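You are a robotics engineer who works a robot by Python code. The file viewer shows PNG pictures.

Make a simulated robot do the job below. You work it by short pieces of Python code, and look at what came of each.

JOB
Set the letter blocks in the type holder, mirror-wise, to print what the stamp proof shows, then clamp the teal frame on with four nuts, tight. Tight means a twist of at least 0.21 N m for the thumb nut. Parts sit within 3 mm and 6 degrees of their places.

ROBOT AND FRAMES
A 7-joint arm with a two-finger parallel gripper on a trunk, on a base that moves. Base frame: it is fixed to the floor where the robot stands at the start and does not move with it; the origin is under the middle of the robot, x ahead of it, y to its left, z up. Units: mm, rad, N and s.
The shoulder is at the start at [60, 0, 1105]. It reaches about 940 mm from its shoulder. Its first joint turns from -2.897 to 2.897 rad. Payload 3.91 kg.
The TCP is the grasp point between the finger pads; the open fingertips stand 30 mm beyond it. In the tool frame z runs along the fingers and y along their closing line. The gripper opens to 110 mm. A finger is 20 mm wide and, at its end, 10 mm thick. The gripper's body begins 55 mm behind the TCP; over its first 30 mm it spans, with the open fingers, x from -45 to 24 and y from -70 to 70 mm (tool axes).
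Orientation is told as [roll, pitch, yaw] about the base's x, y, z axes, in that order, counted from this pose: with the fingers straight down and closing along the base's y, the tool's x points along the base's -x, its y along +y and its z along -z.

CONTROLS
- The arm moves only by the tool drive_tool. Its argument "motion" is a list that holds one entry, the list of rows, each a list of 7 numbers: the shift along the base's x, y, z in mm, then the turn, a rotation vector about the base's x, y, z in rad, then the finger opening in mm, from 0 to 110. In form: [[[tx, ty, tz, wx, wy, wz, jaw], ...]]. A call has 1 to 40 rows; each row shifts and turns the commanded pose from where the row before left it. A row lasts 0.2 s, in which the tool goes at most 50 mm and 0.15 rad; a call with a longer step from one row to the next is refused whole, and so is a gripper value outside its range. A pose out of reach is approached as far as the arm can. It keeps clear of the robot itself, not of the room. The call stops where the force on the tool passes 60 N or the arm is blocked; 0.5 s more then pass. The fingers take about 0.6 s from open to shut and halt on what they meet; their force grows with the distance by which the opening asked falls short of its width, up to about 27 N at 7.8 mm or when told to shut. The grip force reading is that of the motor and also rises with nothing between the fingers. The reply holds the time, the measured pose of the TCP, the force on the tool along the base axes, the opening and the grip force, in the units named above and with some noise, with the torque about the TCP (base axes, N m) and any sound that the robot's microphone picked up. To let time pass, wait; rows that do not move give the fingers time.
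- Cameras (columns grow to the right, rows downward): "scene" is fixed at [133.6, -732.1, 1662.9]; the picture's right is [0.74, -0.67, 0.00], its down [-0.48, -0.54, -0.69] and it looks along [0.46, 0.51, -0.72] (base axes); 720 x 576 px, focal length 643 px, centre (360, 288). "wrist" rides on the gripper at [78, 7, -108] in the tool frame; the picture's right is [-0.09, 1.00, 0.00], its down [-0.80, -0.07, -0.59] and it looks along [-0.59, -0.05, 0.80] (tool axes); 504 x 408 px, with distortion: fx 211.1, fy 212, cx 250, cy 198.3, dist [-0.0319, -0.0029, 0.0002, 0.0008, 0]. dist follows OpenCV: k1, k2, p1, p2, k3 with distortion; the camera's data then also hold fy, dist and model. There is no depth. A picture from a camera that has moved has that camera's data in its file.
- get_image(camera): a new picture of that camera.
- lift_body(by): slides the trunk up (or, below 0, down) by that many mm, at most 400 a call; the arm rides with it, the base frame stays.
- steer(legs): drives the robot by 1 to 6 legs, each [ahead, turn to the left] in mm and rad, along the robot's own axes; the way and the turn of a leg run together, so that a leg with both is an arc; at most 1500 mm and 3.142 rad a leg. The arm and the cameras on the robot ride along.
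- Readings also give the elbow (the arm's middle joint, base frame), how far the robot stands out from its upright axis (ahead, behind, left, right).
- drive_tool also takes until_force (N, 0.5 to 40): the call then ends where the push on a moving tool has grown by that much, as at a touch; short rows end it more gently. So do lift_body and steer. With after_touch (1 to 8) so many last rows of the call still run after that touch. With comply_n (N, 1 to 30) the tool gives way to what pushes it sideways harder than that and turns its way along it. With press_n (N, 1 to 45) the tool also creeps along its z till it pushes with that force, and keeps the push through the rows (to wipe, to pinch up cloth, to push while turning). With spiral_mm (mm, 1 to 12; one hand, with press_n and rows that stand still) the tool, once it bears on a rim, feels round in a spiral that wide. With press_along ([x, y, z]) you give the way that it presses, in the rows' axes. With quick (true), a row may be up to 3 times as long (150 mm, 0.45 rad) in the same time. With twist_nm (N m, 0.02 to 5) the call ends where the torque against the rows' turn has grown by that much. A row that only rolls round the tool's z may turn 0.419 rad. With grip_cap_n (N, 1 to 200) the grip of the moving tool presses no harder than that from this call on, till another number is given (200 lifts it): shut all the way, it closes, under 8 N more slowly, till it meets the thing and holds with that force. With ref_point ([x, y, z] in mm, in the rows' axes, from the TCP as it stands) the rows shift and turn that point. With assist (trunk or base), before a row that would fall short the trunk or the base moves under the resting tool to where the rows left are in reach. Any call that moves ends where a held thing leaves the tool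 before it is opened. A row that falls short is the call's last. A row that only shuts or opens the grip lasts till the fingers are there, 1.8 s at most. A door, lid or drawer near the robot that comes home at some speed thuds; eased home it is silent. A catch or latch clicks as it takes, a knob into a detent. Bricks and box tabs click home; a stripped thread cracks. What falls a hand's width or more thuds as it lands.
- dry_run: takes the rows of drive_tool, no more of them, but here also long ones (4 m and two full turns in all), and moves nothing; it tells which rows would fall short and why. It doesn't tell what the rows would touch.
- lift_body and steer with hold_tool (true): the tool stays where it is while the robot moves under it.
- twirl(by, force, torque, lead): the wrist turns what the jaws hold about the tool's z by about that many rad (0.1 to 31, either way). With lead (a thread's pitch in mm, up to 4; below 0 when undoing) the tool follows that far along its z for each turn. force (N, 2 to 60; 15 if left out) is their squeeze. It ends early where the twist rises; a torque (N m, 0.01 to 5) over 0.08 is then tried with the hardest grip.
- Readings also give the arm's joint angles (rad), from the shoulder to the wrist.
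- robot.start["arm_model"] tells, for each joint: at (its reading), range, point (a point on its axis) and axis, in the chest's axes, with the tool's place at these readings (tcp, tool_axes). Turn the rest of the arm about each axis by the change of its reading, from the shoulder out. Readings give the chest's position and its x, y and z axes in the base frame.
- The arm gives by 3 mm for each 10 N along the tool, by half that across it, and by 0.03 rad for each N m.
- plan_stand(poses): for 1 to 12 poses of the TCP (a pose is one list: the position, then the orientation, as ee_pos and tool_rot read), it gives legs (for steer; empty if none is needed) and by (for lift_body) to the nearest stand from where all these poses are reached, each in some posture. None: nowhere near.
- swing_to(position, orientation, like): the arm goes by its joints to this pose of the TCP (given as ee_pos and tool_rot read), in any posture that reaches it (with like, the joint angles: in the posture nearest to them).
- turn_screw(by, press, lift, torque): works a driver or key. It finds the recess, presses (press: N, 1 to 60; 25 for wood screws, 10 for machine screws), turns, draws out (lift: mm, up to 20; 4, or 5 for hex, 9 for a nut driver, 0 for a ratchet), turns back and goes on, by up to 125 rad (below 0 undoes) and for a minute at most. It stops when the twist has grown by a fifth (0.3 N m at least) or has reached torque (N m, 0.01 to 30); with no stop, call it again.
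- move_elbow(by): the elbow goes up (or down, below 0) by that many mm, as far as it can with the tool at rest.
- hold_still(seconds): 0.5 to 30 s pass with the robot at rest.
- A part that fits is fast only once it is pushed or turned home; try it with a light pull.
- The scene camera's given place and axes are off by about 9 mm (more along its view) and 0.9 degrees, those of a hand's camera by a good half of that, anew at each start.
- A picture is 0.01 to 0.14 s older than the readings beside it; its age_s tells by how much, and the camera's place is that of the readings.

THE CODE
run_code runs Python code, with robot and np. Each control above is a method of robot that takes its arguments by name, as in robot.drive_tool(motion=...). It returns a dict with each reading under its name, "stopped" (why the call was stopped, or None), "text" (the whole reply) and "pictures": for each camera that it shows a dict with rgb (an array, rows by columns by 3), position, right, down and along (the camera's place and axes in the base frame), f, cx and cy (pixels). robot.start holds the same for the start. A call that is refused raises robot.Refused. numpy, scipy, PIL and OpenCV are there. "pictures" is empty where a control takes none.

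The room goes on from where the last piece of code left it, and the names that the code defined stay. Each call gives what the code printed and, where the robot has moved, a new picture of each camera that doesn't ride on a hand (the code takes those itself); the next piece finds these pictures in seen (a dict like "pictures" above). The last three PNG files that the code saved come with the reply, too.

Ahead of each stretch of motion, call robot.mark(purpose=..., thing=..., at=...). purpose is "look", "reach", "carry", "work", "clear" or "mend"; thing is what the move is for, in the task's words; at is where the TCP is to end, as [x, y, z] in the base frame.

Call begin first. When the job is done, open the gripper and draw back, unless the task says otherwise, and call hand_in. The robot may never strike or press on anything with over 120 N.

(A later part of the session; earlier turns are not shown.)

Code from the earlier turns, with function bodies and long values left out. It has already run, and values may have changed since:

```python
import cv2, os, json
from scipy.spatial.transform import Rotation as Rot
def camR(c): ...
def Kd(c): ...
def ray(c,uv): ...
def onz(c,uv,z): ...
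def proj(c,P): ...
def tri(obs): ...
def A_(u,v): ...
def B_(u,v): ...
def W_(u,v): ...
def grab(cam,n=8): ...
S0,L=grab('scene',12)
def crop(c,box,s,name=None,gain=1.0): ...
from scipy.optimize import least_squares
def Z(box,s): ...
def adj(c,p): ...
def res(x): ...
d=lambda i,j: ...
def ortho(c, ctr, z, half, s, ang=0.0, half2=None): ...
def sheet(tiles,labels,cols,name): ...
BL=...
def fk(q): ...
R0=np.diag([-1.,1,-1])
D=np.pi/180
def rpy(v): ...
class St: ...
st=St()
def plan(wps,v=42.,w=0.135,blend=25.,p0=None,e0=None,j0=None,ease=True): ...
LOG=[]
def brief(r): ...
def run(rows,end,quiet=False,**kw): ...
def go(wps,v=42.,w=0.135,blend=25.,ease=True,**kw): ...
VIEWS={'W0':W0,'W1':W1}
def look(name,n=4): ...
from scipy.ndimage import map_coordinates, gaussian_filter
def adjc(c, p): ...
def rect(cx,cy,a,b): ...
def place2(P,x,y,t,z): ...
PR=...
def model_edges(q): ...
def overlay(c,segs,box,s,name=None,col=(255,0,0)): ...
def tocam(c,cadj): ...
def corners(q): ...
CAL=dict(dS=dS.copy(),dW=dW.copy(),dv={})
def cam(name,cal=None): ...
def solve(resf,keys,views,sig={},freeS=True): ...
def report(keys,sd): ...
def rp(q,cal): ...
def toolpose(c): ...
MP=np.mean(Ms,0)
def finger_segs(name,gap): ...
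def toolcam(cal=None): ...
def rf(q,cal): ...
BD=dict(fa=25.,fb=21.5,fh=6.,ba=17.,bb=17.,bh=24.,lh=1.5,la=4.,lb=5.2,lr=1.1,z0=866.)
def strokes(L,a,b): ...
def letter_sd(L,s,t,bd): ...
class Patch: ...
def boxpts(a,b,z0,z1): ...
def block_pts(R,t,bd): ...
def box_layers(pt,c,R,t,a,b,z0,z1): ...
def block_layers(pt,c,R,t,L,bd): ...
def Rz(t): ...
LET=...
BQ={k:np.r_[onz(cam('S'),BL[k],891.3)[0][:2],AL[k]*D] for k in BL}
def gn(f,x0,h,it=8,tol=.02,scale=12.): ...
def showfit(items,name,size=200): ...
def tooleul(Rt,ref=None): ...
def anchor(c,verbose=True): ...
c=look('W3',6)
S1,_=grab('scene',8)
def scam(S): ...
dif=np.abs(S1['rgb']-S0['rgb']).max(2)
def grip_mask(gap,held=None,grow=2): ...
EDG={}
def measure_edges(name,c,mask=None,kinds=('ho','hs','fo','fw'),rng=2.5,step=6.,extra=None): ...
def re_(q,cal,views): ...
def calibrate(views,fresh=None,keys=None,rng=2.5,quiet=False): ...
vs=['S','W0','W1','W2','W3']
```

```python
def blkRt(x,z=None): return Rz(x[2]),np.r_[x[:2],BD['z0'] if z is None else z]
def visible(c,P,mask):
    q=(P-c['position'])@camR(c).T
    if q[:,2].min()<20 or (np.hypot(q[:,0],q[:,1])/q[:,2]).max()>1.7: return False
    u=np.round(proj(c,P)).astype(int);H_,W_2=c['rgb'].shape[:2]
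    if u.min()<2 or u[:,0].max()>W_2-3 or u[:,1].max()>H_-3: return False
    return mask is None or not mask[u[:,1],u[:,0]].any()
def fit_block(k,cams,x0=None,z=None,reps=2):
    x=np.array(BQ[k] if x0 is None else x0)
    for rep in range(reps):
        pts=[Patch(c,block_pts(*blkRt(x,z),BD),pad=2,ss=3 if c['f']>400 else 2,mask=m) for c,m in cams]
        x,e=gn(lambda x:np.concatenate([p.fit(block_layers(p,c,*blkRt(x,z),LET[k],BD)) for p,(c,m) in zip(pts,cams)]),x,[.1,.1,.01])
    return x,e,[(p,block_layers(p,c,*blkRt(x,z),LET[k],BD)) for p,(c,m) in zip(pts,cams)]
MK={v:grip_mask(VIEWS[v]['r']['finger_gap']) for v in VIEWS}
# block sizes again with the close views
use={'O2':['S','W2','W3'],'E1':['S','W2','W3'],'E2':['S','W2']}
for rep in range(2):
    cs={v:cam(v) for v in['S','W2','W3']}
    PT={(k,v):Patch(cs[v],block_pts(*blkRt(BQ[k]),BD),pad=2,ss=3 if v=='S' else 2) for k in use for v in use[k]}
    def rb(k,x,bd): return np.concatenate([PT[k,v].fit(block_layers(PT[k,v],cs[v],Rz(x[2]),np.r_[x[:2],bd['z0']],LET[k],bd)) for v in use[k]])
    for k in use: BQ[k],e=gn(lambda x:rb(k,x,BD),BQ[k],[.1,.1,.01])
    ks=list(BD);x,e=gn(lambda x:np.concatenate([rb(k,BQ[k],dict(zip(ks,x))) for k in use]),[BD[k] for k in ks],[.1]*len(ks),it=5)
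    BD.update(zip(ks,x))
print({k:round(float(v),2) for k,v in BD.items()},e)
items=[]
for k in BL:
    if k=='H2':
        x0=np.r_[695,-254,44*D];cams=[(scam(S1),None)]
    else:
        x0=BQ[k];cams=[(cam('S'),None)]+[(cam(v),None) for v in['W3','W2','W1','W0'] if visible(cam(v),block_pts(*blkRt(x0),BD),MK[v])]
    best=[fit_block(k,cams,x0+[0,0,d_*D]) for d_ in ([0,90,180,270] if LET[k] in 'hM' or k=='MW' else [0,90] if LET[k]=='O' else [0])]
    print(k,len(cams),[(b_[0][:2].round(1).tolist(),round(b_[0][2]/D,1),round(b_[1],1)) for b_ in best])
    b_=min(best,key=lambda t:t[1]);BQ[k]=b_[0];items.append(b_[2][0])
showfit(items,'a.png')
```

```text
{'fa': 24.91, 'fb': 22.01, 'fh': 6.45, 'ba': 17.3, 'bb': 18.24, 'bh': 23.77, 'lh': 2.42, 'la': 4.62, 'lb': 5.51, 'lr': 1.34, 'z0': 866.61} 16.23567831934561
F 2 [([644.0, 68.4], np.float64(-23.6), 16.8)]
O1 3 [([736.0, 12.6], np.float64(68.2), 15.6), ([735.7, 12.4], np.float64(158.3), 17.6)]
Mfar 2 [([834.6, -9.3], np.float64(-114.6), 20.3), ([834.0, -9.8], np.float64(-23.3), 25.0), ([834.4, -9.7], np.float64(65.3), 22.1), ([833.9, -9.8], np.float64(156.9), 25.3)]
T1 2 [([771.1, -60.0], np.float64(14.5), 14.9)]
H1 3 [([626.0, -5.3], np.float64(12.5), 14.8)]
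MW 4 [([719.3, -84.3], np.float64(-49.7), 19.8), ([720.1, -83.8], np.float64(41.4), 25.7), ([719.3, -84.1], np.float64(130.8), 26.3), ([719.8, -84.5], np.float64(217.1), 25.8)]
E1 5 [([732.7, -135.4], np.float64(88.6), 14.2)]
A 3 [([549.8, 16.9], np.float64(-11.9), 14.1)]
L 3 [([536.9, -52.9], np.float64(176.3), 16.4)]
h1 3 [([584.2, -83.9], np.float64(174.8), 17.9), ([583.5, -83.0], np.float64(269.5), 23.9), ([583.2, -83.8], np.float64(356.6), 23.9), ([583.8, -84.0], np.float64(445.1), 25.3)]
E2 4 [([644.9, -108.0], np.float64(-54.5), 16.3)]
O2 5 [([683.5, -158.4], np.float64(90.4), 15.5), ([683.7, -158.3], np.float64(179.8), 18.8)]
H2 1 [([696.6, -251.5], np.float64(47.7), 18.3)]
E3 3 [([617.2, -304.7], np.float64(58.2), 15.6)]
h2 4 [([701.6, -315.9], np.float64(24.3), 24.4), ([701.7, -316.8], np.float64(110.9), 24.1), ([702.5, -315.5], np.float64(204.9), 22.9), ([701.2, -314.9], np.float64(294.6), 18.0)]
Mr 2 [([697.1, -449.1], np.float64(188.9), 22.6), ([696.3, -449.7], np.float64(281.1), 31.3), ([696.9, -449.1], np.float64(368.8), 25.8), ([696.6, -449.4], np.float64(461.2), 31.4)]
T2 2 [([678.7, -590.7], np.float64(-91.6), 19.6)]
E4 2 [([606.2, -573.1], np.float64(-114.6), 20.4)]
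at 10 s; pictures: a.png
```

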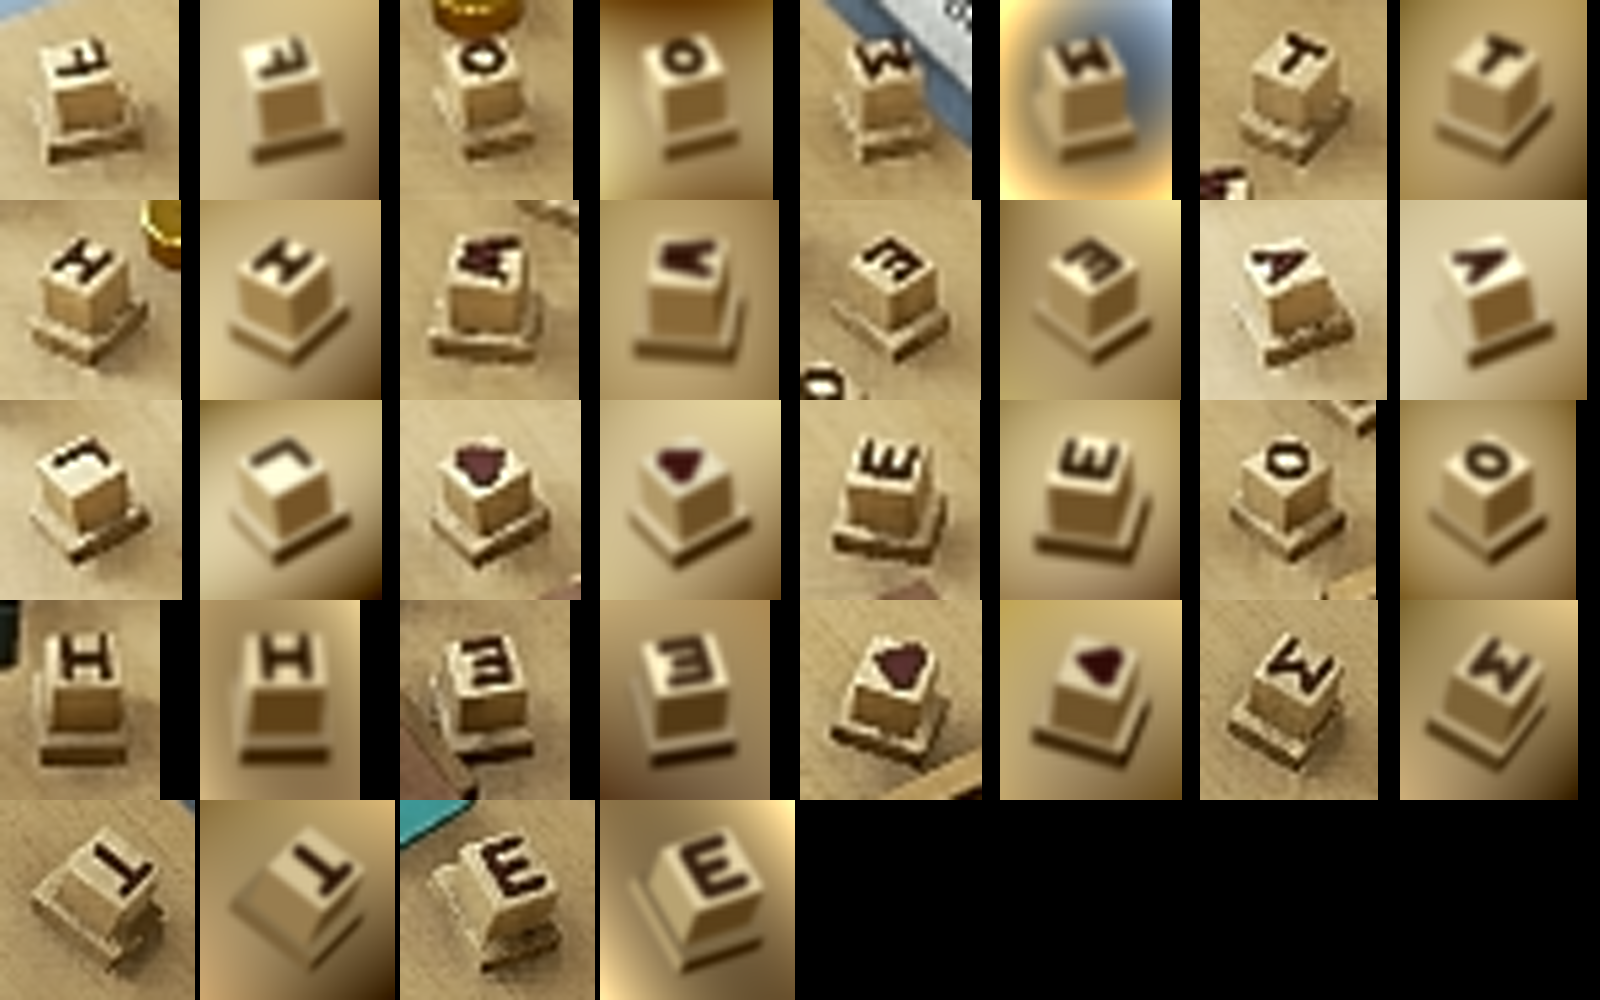

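```python
robot.mark(purpose="reach",thing="letter block H",at=[696.6,-251.5,907.5])
r=go([((696.6,-251.5,932),(47.7-90)*D,32)])
c=look('W4',4);anchor(c);MK['W4']=grip_mask(32)
x,e,it=fit_block('H2',[(cam('W4'),MK['W4'])]);print(x[:2],x[2]/D,e)
showfit(it,'b.png',400)
crop(c,(0,0,504,260),3,'a.png')
```

```text
ee [698.1, -252.6, 933.0] rot [-0.004, 0.001, -0.736] F [0.5, 0.2, 0.2] T [0.01, 0.01, 0.0] gap 32.1 grip 0.1 stop None | err [ 1.5 -1.1  1. ]
cam-tool [ 697.26 -252.2   932.42] [ -0.2   -0.   -42.13] minus cmd [ 0.66 -0.7   0.42] [-0.2  -0.    0.17]
[ 697.39 -250.61] 47.73452145192596 13.193475992067894
at 11 s; pictures: scene, b.png, a.png
```

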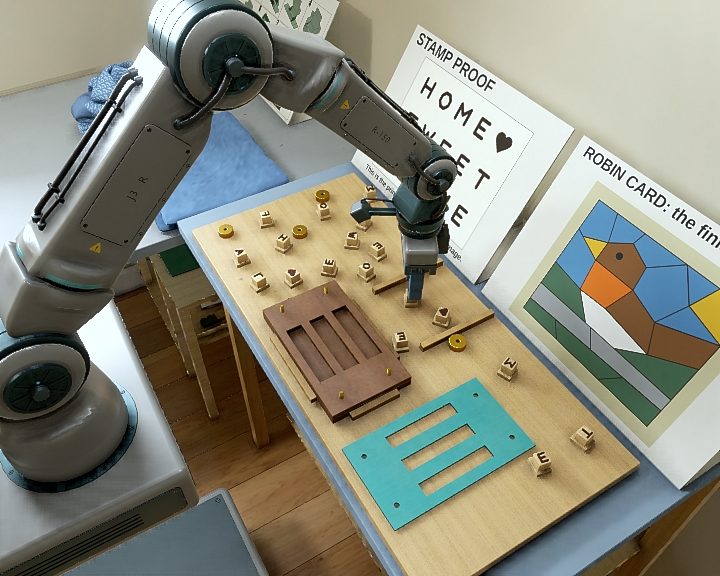

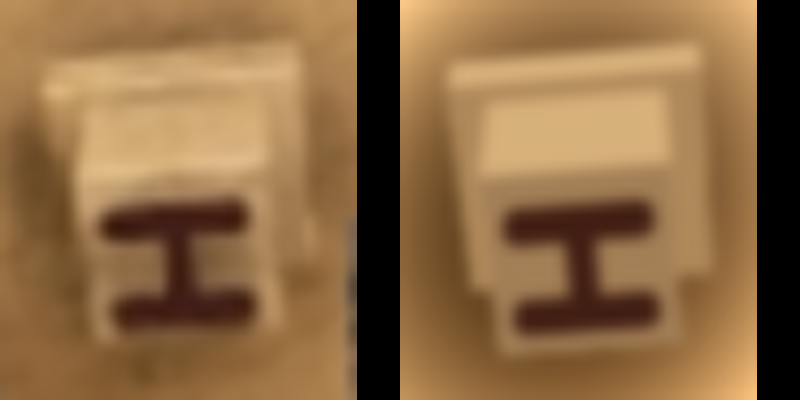

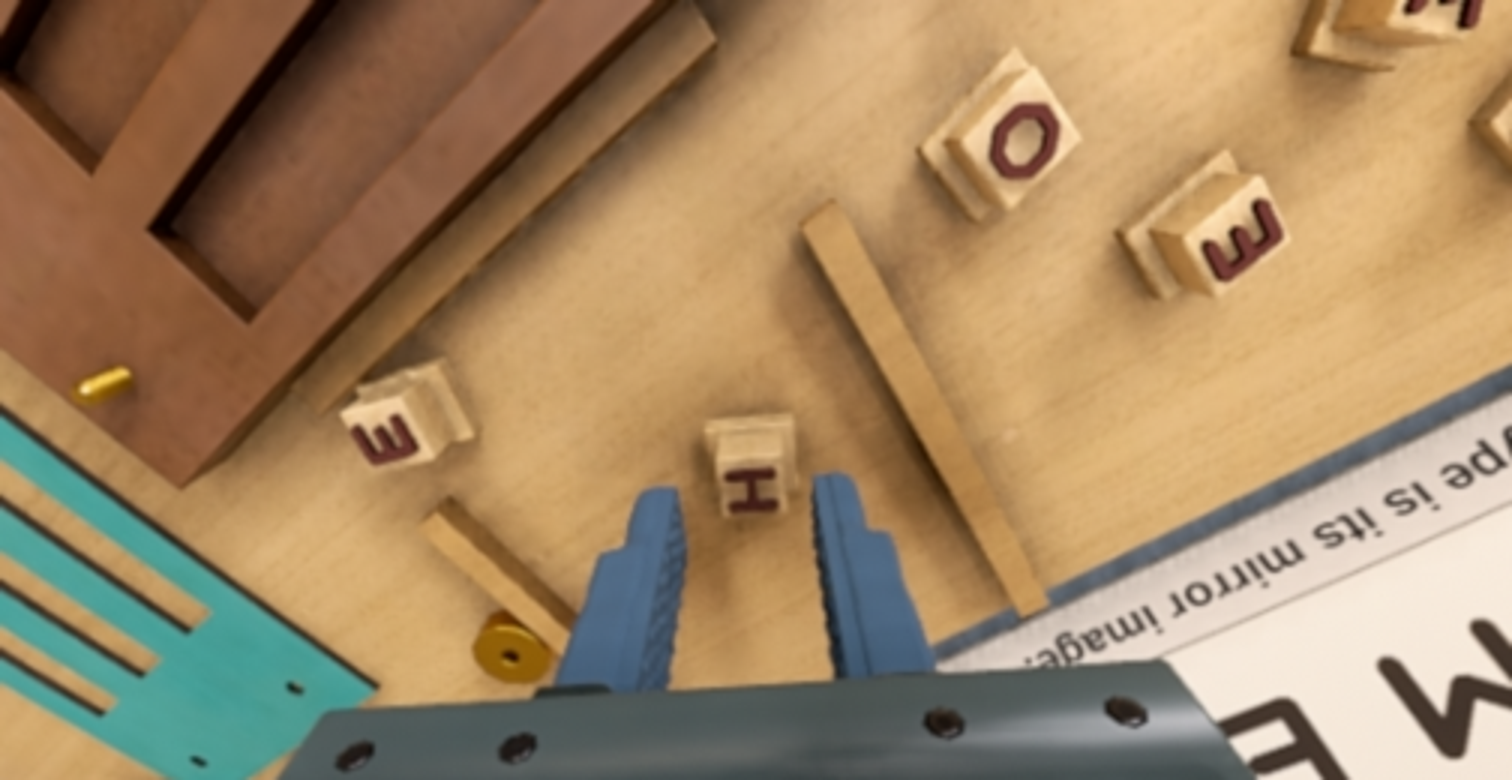

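```python
BQ['H2']=x
r=go([((x[0],x[1],907.6),x[2]-np.pi/2,30)],v=14)
r=run([[0,0,0,0,0,0,8]],np.r_[st.p,st.e])
c=look('W5',4);anchor(c)
crop(c,(200,120,300,220),10,'a.png')
```

```text
ee [698.2, -249.4, 908.0] rot [0.007, 0.003, -0.737] F [-0.1, 0.6, -0.5] T [-0.04, 0.0, 0.02] gap 30.3 grip 0.1 stop None | err [0.8 1.2 0.4]
ee [698.3, -249.3, 907.8] rot [0.007, 0.003, -0.737] F [-0.3, 0.0, 0.7] T [-0.01, -0.01, -0.01] gap 17.0 grip 22.7 stop None | err [0.9 1.3 0.2]
cam-tool [ 699.2  -249.5   908.65] [  0.42  -0.01 -42.19] minus cmd [1.81 1.1  1.05] [ 0.42 -0.01  0.08]
at 13 s; pictures: scene, a.png
```

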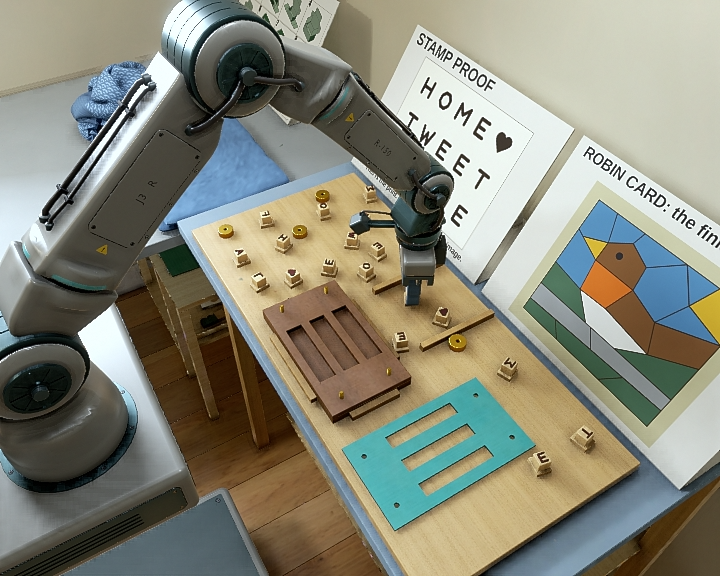

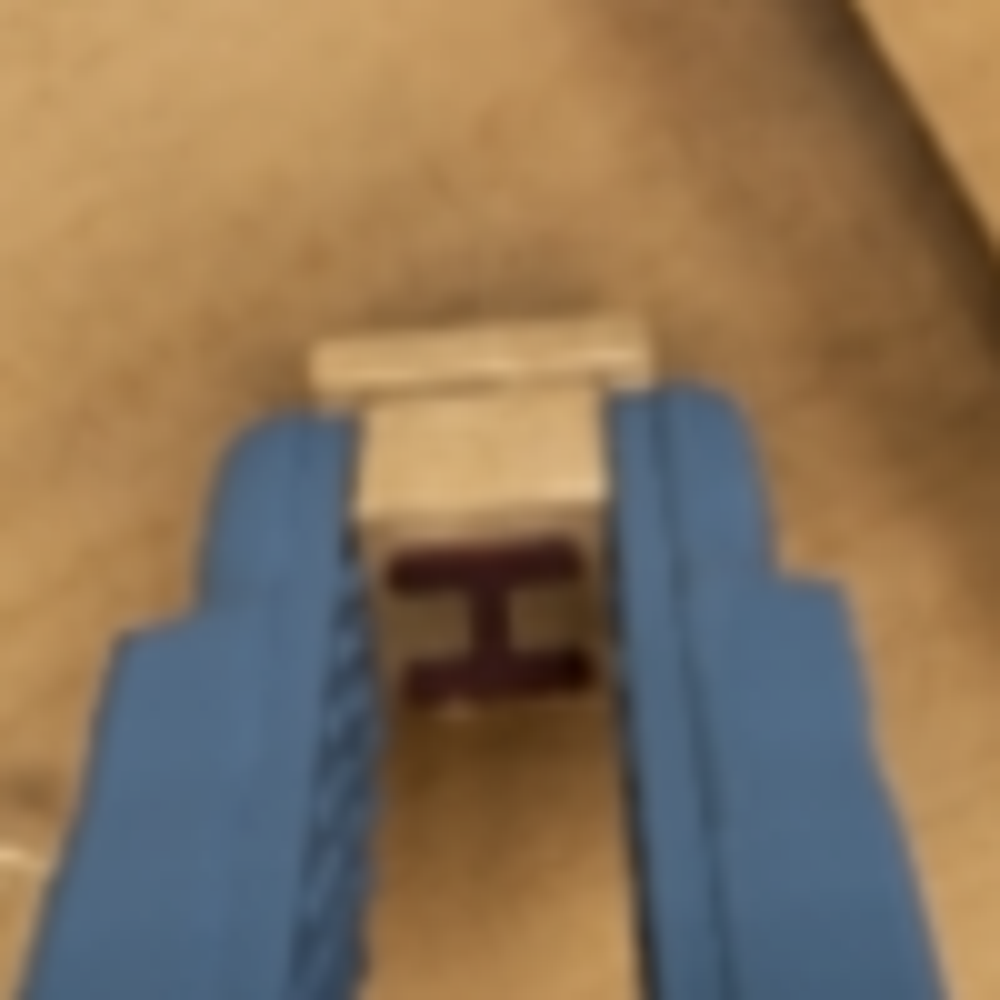

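```python
def H2W(X,Y,z=None):
    return place2([[X,Y]],PR['hx'],PR['hy'],PR['ht'],PR['hz'] if z is None else z)[0]
def W2H(p):
    return Rz(PR['ht']).T@(np.array(p[:3])-[PR['hx'],PR['hy'],PR['hz']])
tgt=H2W(PR['sp'],-42.5,931.5);yaw=PR['ht']-np.pi/2
robot.mark(purpose="carry",thing="letter block H",at=H2W(PR['sp'],-44.3,921).round(1).tolist())
r=go([((*st.p[:2],957),st.e[2],8),((*tgt[:2],957),yaw,8),(tgt,yaw,8)],blend=22)
c=look('W6',6);anchor(c)
crop(c,(100,0,420,240),4.5,'a.png')
```

```text
ee [567.6, -288.6, 932.1] rot [-0.005, -0.002, -1.788] F [-0.4, 0.6, -1.1] T [0.01, -0.01, 0.03] gap 17.0 grip 22.2 stop None | err [-0.6  0.1  0.6]
cam-tool [ 567.05 -290.12  930.29] [  -0.23   -0.12 -102.51] minus cmd [-1.11 -1.42 -1.21] [-0.23 -0.12 -0.14]
at 15 s; pictures: scene, a.png
```

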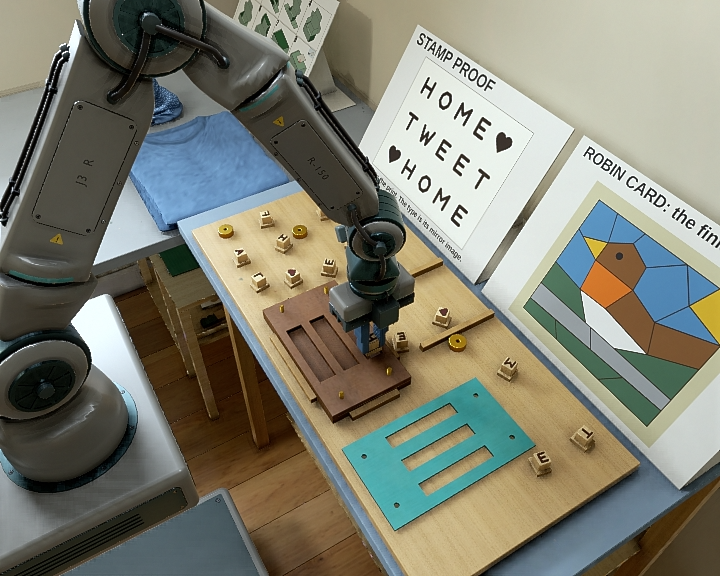

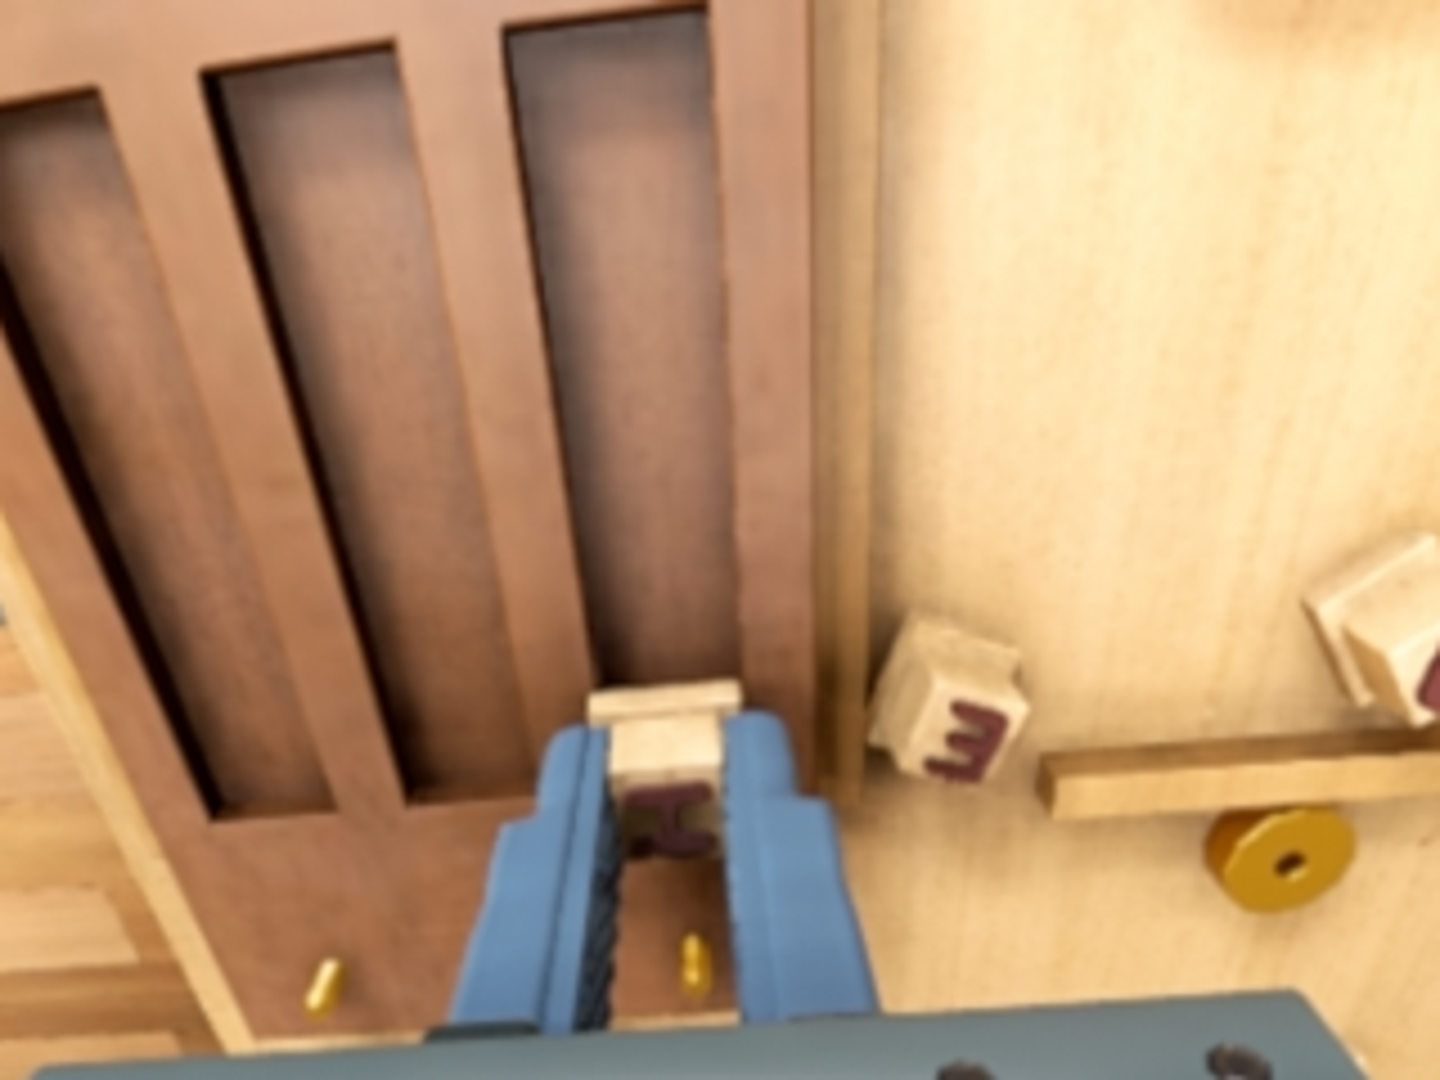

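```python
Ms=[];Rs=[]
for k,c in VIEWS.items():
    Rt=rpy(c['r']['tool_rot']).as_matrix()@R0
    Ms.append(Rt.T@(c['position']-c['r']['ee_pos']));Rs.append(Rot.from_matrix(camR(c)@Rt))
print(np.array(Ms),np.mean(Ms,0),MP)
print(np.array([(r_*Rs[0].inv()).as_rotvec()/D for r_ in Rs]))
def heldRt(h,sgn=1):
    # block frame in the tool frame: letter-up along sgn*tool y, block z = -tool z ; h=(x,y,z of foot's bottom,tilt about y, turn about z)
    X=np.array([0,sgn,0.]);Zb=np.array([0,0,-1.]);R=np.c_[X,np.cross(Zb,X),Zb]
    R=Rot.from_rotvec([0,h[3],h[4]]).as_matrix()@R
    return R,np.array(h[:3],float)
def finger_layers(pt,c,gap):
    Ls=[]
    for s in(-1,1):
        g=gap/2+PR['tg']
        Ls.append(pt.hull(c,np.array([(x,s*(g+y),z) for x in(-PR['tw'],PR['tw']) for y in(0,10) for z in(30,-30)],float)))
        Ls.append(pt.poly(c,np.array([(PR['tw'],s*(g+y),z) for y,z in((0,30),(10,30),(10,-30),(0,-30))],float)))
    return Ls
def fit_held(view,L,sgn=1,h0=(0,0,41.5,0,0),free=(0,1,2),bd=None):
    bd=bd or BD;c=toolcam();c['rgb']=VIEWS[view]['rgb'];gap=VIEWS[view]['r']['finger_gap'];h=np.array(h0,float);free=list(free)
    for rep in range(2):
        pt=Patch(c,block_pts(*heldRt(h,sgn),bd),pad=2,ss=3);FL=finger_layers(pt,c,gap)
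        def lay(hh):
            Ls=block_layers(pt,c,*heldRt(hh,sgn),L,bd)
            return Ls[:3]+FL+Ls[3:]
        def f(x):
            hh=h.copy();hh[free]=x;return pt.fit(lay(hh))
        x,e=gn(f,h[free],np.array([.1,.1,.1,.005,.005])[free]);h[free]=x
    return h,e,(pt,lay(h))
its=[]
for v in['W5','W6']:
    h,e,it=fit_held(v,'H');print(v,h,e);its.append(it)
showfit(its,'a.png',400)
VIEWS['W6']['mask']=grip_mask(17,heldRt(h))
m=np.zeros((408,504),np.uint8);cv2.fillConvexPoly(m,cv2.convexHull(np.round(proj(cam('W4'),block_pts(*blkRt(BQ['E3']),BD))).astype(np.int32)),1)
VIEWS['W4']['mask']=grip_mask(32)|(m>0)
def calibrate(views,fresh=None,keys=None,rng=2.5,quiet=False):
    keys=keys or ['hx','hy','ht','hz','hW','hL','sw','sl','sp','fx','fy','ft','fz','ww','wl','tw','tz','tg','eS','eW']
    for v in (views if fresh is None else fresh):
        measure_edges(v,cam(v),None if v=='S' else VIEWS[v].get('mask',grip_mask(VIEWS[v]['r']['finger_gap'])),rng=rng,kinds=('ho','hs','fo','fw'))
    wv=[v for v in views if v!='S']
    o,sd=solve(lambda q,c:np.r_[re_(q,c,views),rf(q,c),q['eS']/.3,q['eW']/.3],keys,wv,{'W0':(2,.003),**{v:(.6,.0015) for v in wv if v!='W0'}})
    if not quiet: report(keys,sd);print('rms',np.sqrt(np.mean(o.fun**2)),{v:len(EDG[v]) for v in views})
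vs=['S','W0','W1','W2','W3','W4','W6']
calibrate(vs,rng=3.5,quiet=True);calibrate(vs,rng=1.5)
overlay(cam('W6'),model_edges(PR),(100,0,420,240),4.5,'b.png')
```

```text
[[  78.79    7.9  -109.08]
 [  77.78    6.74 -108.59]
 [  78.62    6.51 -108.16]
 [  77.25    6.76 -109.97]
 [  79.4     6.67 -107.95]
 [  77.95    7.43 -109.22]
 [  76.79    6.85 -106.79]] [  78.08    6.98 -108.54] [  78.39    7.05 -108.61]
[[ 0.    0.    0.  ]
 [ 0.15  0.14 -0.11]
 [ 0.13  0.05 -0.07]
 [ 0.03  0.07  0.02]
 [ 0.15  0.01 -0.05]
 [ 0.27  0.01 -0.05]
 [ 0.09  0.06 -0.14]]
W5 [-0.96 -0.05 39.85  0.    0.  ] 12.013194567424451
W6 [ 3.03  0.08 32.31  0.    0.  ] 21.687009488764446
{'hx': (538.09, 0.4), 'hy': (-238.53, 0.45), 'ht': (-12.25, 0.13), 'hz': (885.22, 1.01), 'hW': (131.5, 0.29), 'hL': (229.2, 0.51), 'sw': (26.45, 0.09), 'sl': (110.9, 0.27), 'sp': (39.87, 0.09), 'fx': (529.7, 0.61), 'fy': (-463.22, 0.68), 'ft': (77.98, 0.14), 'fz': (868.62, 1.03), 'ww': (19.93, 0.1), 'wl': (112.43, 0.55), 'tw': (9.59, 0.15), 'tz': (30.02, 0.49), 'tg': (0.4, 0.23), 'eS': (0.17, 0.04), 'eW': (0.38, 0.04)}
dS [ 1.64 -3.85 24.4 ] [-0.13  0.63  0.81] dW [ 0.54  1.76 -2.95] [ 0.06  0.19 -0.23] sd [0.28 0.37 0.91] [0.06 0.09 0.11]
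W0 [-0.78  0.08  0.98] [-0.09 -0.08 -0.05]
W1 [-0.66  0.16 -0.24] [-0.01 -0.03 -0.1 ]
W2 [ 0.87 -0.39 -0.1 ] [ 0.05 -0.06  0.02]
W3 [-0.22 -0.58  0.47] [-0.02  0.04  0.02]
W4 [-0.57  0.2   0.06] [0.05 0.05 0.08]
W6 [ 0.22  0.08 -0.71] [-0.02 -0.01 -0.02]
rms 0.4243494174376567 {'S': 229, 'W0': 162, 'W1': 168, 'W2': 317, 'W3': 314, 'W4': 192, 'W6': 221}
at 15 s; pictures: a.png, b.png
```

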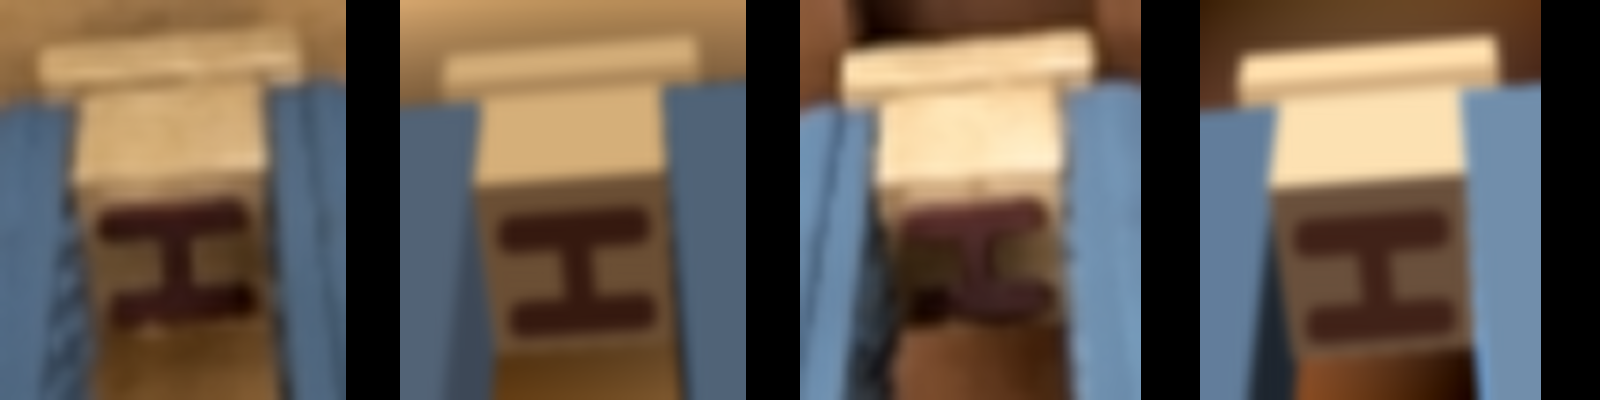

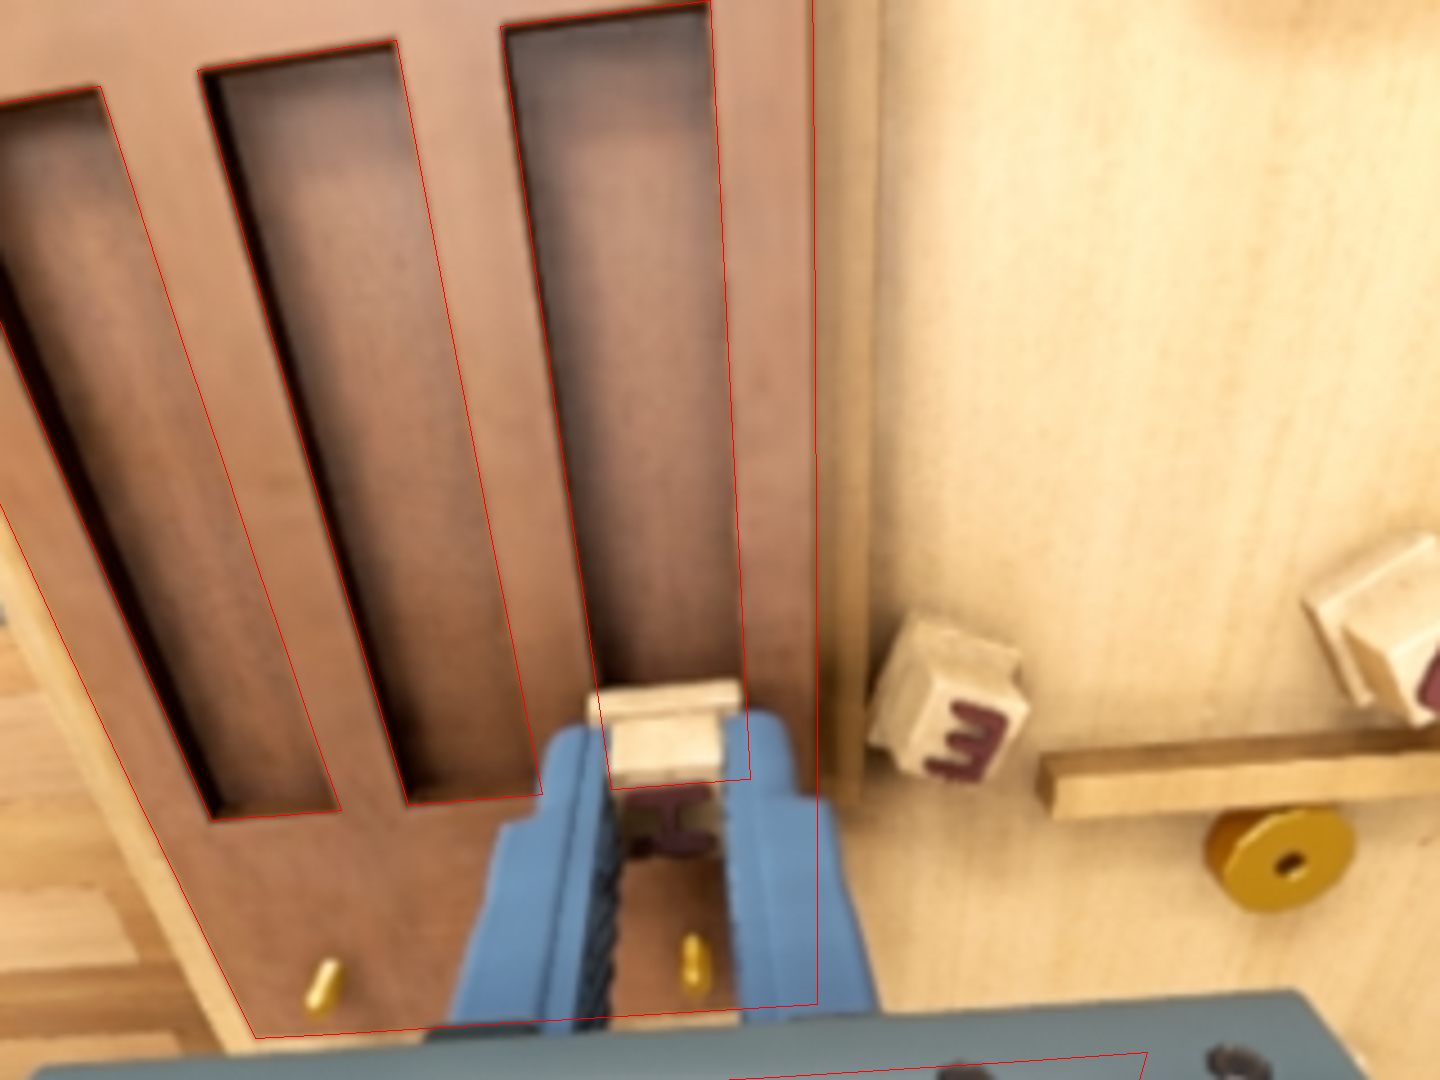

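```python
def lin(a): return (np.clip(np.asarray(a,np.float32),0,255)/255)**2.2*255
def truetool(name):
    c=cam(name);tc=toolcam();Rt=camR(c).T@camR(tc);return c['position']-Rt@tc['position'],Rt
def foot_edges(view,h,show=False):
    """sub-pixel side edges and bottom edge of the held foot's near face, on the plane of that face"""
    c=toolcam();img=lin(VIEWS[view]['rgb']).mean(2);x=h[0]+BD['fb']/2
    def prof(P):
        u=proj(c,P.reshape(-1,3)).astype(np.float32).reshape(*P.shape[:2],2)
        return cv2.remap(img,u[...,0],u[...,1],cv2.INTER_CUBIC).mean(1)
    out=[]
    for s in(-1,1):
        ys=s*np.arange(9.5,16.5,.1);P=np.array([[(x,y,z) for z in h[2]-np.linspace(2,5,5)] for y in ys]);p=prof(P)
        g=-np.gradient(gaussian_filter(p,2));k=np.argmax(g[5:-5])+5;lo=max(k-8,0);w_=np.clip(g[lo:k+9]-.3*g[k],0,None);out.append((ys[lo:k+9]*w_).sum()/w_.sum())
    zs=h[2]+np.arange(-4,6,.1);P=np.array([[(x,y,z) for y in np.linspace(-9,9,19)] for z in zs]);p=prof(P)
    g=-np.gradient(gaussian_filter(p,3));k=np.argmax(g[10:-10])+10;lo=max(k-14,0);w_=np.clip(g[lo:k+15]-.3*g[k],0,None);zb=(zs[lo:k+15]*w_).sum()/w_.sum()
    # slide along the ray to the known height
    o=c['position'];xb=o[0]+(x-o[0])*(h[2]-o[2])/(zb-o[2])
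    return out,xb-BD['fb']/2
for v in['W5','W6']:
    h,e,it=fit_held(v,'H',h0=(-1.5,0,41.9,0,0),free=(0,1));print(v,h,e,foot_edges(v,h))
p,Rt=truetool('W6');print('tool in holder',W2H(p),(tooleul(Rt)-[0,0,PR['ht']])/D,'block',W2H(p+Rt@h[:3]))
def slot_profile(view,row,Y0,Y1):
    c=cam(view);img=lin(VIEWS[view]['rgb']).mean(2);out=[]
    for s in(-1,1):
        xs=s*np.arange(10,16.5,.1);P=np.array([[H2W(row*PR['sp']+x,y) for y in np.arange(Y0,Y1,1.)] for x in xs])
        u=proj(c,P.reshape(-1,3)).astype(np.float32).reshape(*P.shape[:2],2);p=cv2.remap(img,u[...,0],u[...,1],cv2.INTER_CUBIC).mean(1)
        g=np.gradient(gaussian_filter(p,2));k=np.argmax(g[8:-5])+8;lo=max(k-8,0);w_=np.clip(g[lo:k+9]-.3*g[k],0,None);out.append((xs[lo:k+9]*w_).sum()/w_.sum())
    return np.array(out)
for Y0 in(-28,-10,10,30): print(Y0,slot_profile('W6',1,Y0,Y0+18),slot_profile('W6',0,Y0,Y0+18),slot_profile('W3',1,Y0,Y0+18))
```

```text
W5 [-1.99 -0.18 41.9   0.    0.  ] 12.142811280064068 ([np.float64(-13.24935735678975), np.float64(12.669172236417612)], np.float64(-0.8768756817046626))
W6 [-2.28 -0.67 41.9   0.    0.  ] 21.831629604367045 ([np.float64(-13.59719961949037), np.float64(12.239432144331825)], np.float64(-0.9035939405346927))
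tool in holder [ 39.49 -43.96  45.72] [ -0.25  -0.13 -90.24] block [ 38.63 -46.34   3.83]
-28 [-13.94  13.18] [-13.9   13.29] [-13.76  13.4 ]
-10 [-13.97  13.29] [-13.9   13.48] [-13.82  13.46]
10 [-13.91  13.54] [-13.85  13.63] [-13.79  13.52]
30 [-13.93  13.48] [-13.85  13.7 ] [-13.84  13.46]
at 15 s; pictures: none, as the robot has not moved
```

```python
def localize(name,mask,kinds=('ho','hs'),quiet=True):
    """pose of one wrist view against the holder, everything else fixed"""
    VIEWS[name]['mask']=mask;CAL['dv'].setdefault(name,np.zeros(6))
    for rng in(3.5,1.5):
        measure_edges(name,cam(name),mask,kinds=kinds,rng=rng)
        def f(x):
            cal=dict(CAL);cal['dv']={**CAL['dv'],name:x}
            return np.r_[re_(PR,cal,[name]),x/np.r_[[.9]*3,[.002]*3]]
        o=least_squares(f,CAL['dv'][name],x_scale=[1,1,1,.005,.005,.005]);CAL['dv'][name]=o.x
    if not quiet: print(name,'n',len(EDG[name]),'rms',np.sqrt(np.mean(o.fun**2)).round(2),o.x[:3],o.x[3:]/D)
    return truetool(name)
def rel(dH,dz=0,drot=(0,0,0),n=1,jaw=None,**kw):
    d=Rz(PR['ht'])@np.r_[dH[0],dH[1],dz];j=st.jaw if jaw is None else jaw
    rows=[[*map(float,d/n),*map(float,np.array(drot)/n),j] for i in range(n)]
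    return run(rows,np.r_[st.p+d,st.e+drot],**kw)
hH=np.array([-1.3,-0.3,41.9,0,0])
r=rel((0.7,2.8),-2.3,n=2)
c=look('W7',4);p,Rt=localize('W7',grip_mask(17,heldRt(hH)),quiet=False)
print('tool in holder',W2H(p),(tooleul(Rt)-[0,0,PR['ht']])/D,'block',W2H(p+Rt@hH[:3]))
crop(c,(200,110,300,200),12,'a.png')
```

```text
ee [568.5, -285.5, 929.2] rot [-0.005, -0.002, -1.788] F [0.1, -0.1, -0.2] T [-0.03, -0.01, 0.02] gap 17.0 grip 22.4 stop None | err [0.2 2.  1.2]
W7 n 224 rms 0.44 [ 1.3   0.28 -0.7 ] [-0.04 -0.06  0.  ]
tool in holder [ 39.89 -39.87  42.74] [ -0.2   -0.15 -90.17] block [ 39.43 -41.28   0.84]
at 16 s; pictures: scene, a.png
```

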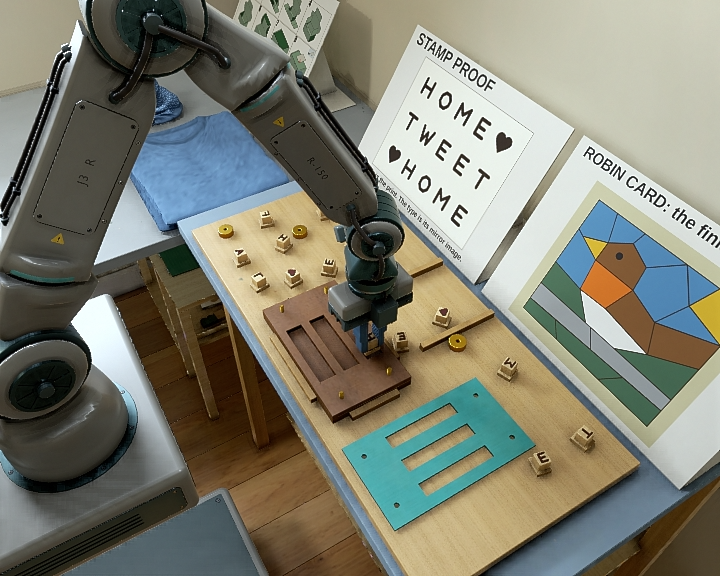

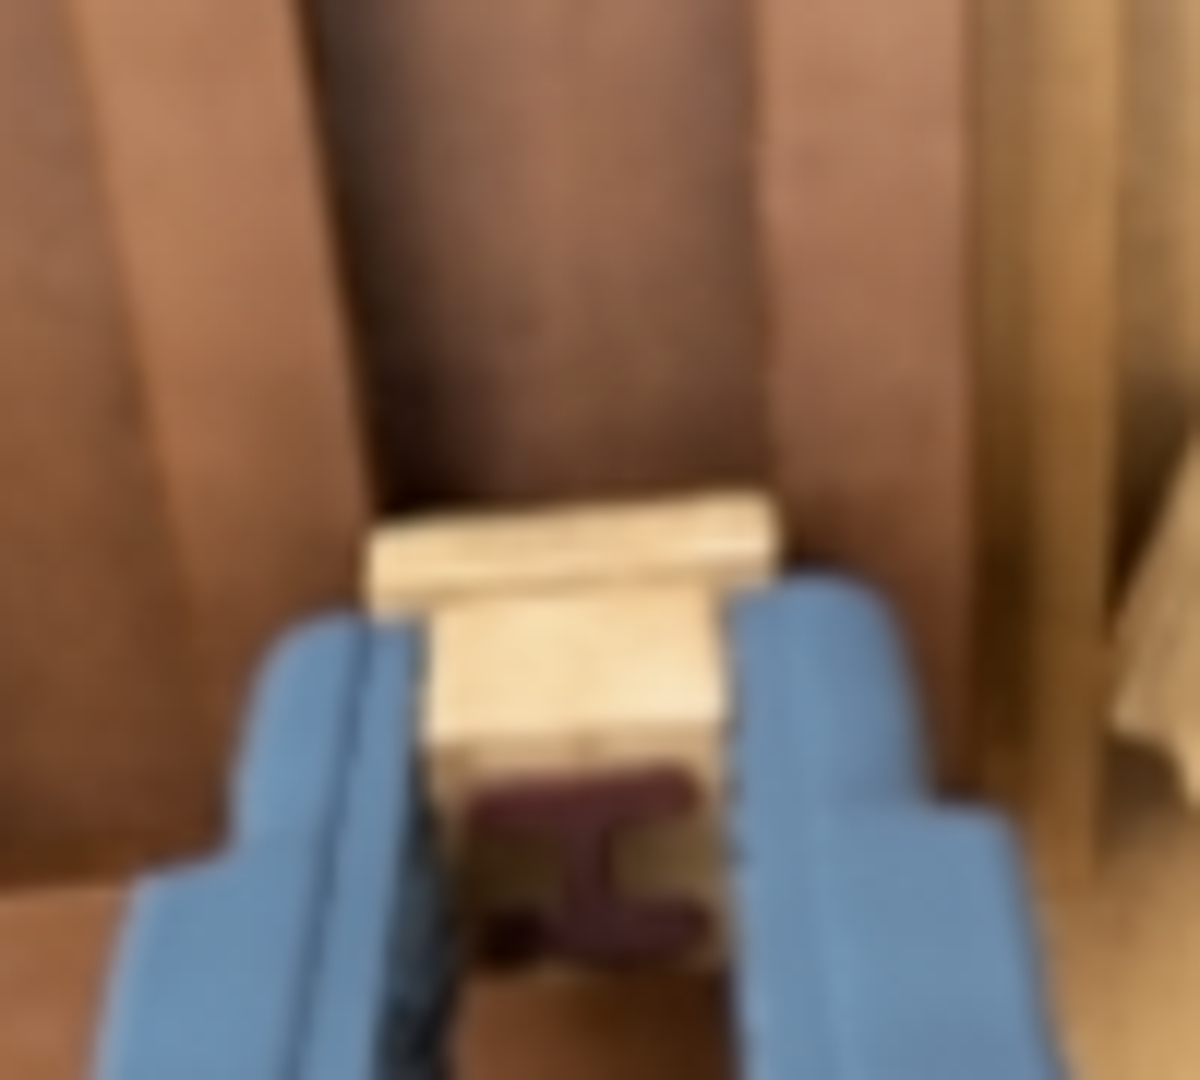

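```python
d=Rz(PR['ht'])@[0.35,0,0]
rows=[[d[0],d[1],-.5,0,0,0,8]]+[[0,0,-1.5,0,0,0,8]]*7
r=run(rows,np.r_[st.p+[d[0],d[1],-11],st.e],until_force=4)
print(r['text'])
c=look('W8',4);p,Rt=localize('W8',grip_mask(17,heldRt(hH)),quiet=False)
print('tool in holder',W2H(p),(tooleul(Rt)-[0,0,PR['ht']])/D,'block',W2H(p+Rt@hH[:3]))
crop(c,(200,110,300,200),12,'a.png')
```

```text
ee [567.1, -284.6, 919.3] rot [-0.005, -0.002, -1.788] F [-0.1, -0.5, -0.5] T [-0.02, 0.0, 0.0] gap 17.0 grip 22.1 stop stopped in row 8: the force on the tool changed by as much as was asked; the commanded pose now lies on the row's line, as far along as the tool got | err [-1.6  3.   2.3]
clock: 18.5
ee_pos: [567.1, -284.6, 919.3]
tool_rot: [-0.005, -0.002, -1.788]
contact_force: [-0.1, -0.5, -0.5]
ft_torque: [-0.02, 0.0, 0.0]
finger_gap: 17.0
grip_force: 22.1
joint angles: [-0.171, 0.545, -0.319, 2.135, 0.335, 0.513, 1.168]
elbow: [395.9, -175.9, 1412.2]
joints allow a turn about the tool's z of: [2.618, -5.411]
trunk travel left (down, up): [-550.0, 60.0]
robot x, y, heading: [114.0, -137.0, -0.22]
stands out: [535.0, 250.0, 258.0, 258.0]
chest position: [111.6, -138.8, 1105.3]
chest axes: [[0.9756, -0.2194, 0.0], [0.2194, 0.9756, -0.0001], [0.0, 0.0001, 1.0]]
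stopped in row 8: the force on the tool changed by as much as was asked; the commanded pose now lies on the row's line, as far along as the tool got
W8 n 226 rms 0.45 [ 1.52 -1.11 -0.27] [-0.09 -0.01  0.07]
tool in holder [ 40.   -39.29  33.  ] [ -0.19  -0.11 -90.16] block [ 39.56 -40.67  -8.9 ]
at 19 s; pictures: scene, a.png
```

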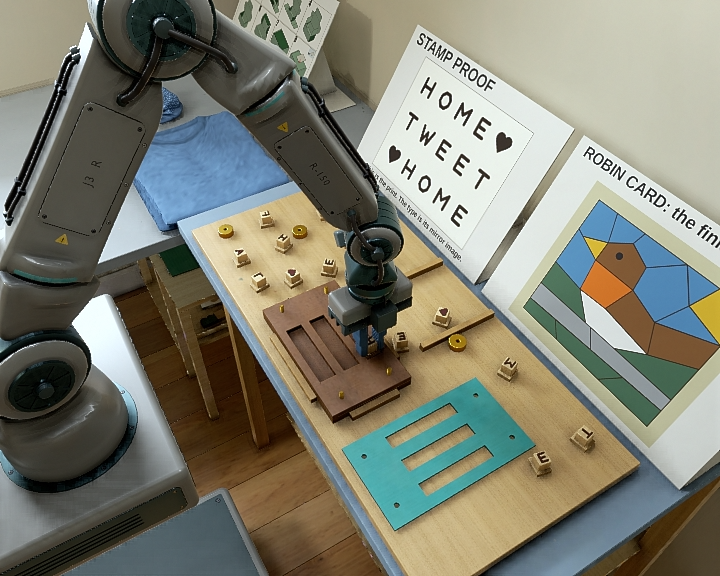

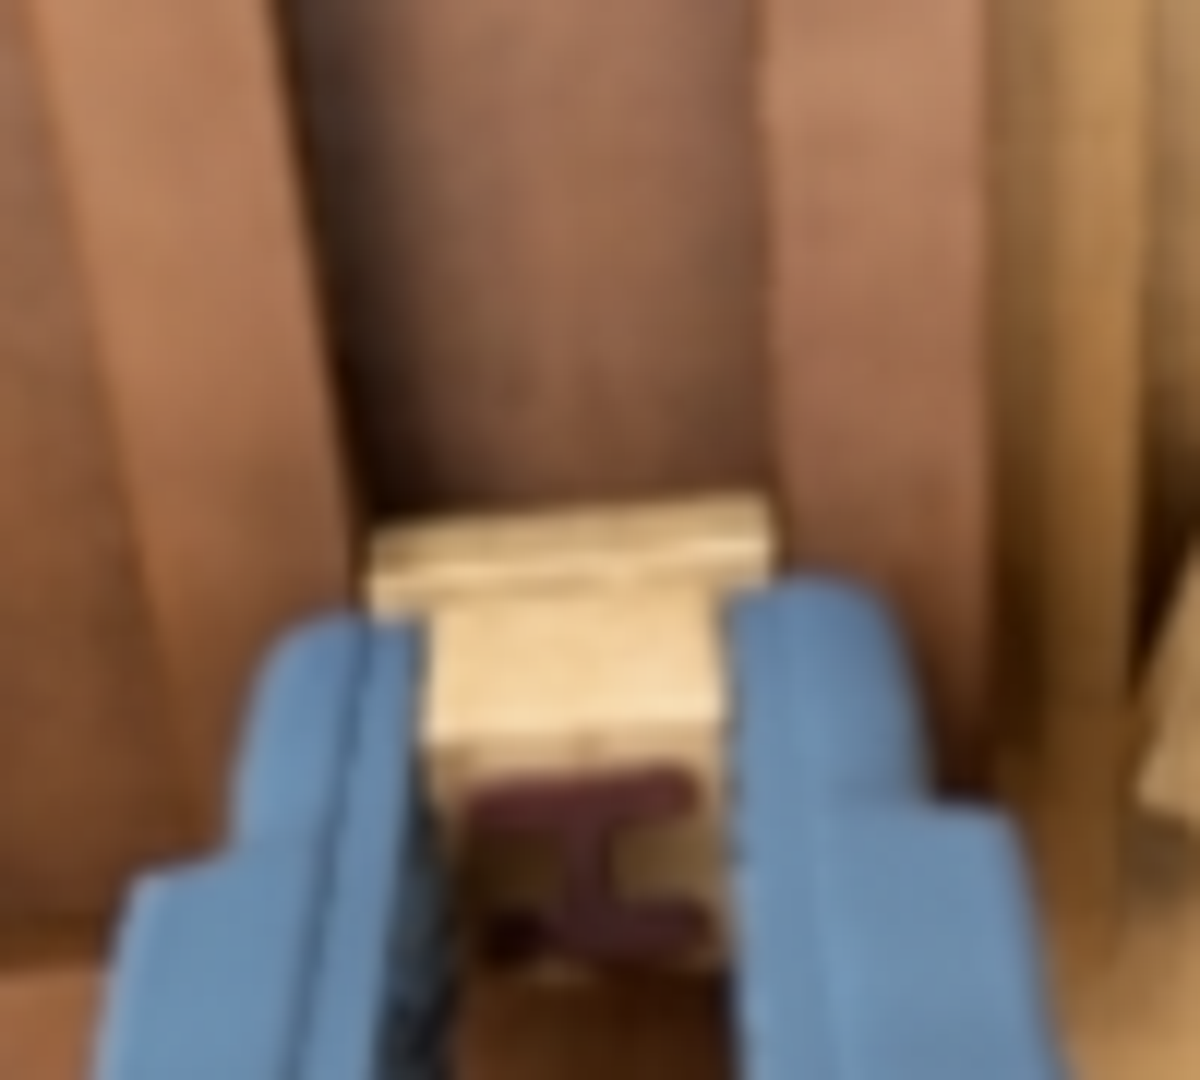

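```python
r=rel((0,-6.0),0.2,n=4,until_force=3)
c=look('W9',4);p,Rt=localize('W9',grip_mask(17,heldRt(hH)),quiet=False)
print('tool in holder',W2H(p),(tooleul(Rt)-[0,0,PR['ht']])/D,'block',W2H(p+Rt@hH[:3]))
crop(c,(200,110,300,200),12,'a.png')
```

```text
ee [566.3, -290.9, 919.7] rot [-0.005, -0.001, -1.787] F [1.2, 1.4, -0.3] T [0.06, 0.0, -0.05] gap 17.0 grip 22.4 stop None | err [ 0.5 -0.4  0.2]
W9 n 110 rms 0.75 [ 0.17 -2.73  2.18] [-0.01 -0.11  0.02]
tool in holder [ 37.06 -44.67  29.38] [ -0.2   -0.11 -90.19] block [ 36.61 -46.05 -12.52]
at 20 s; pictures: scene, a.png
```

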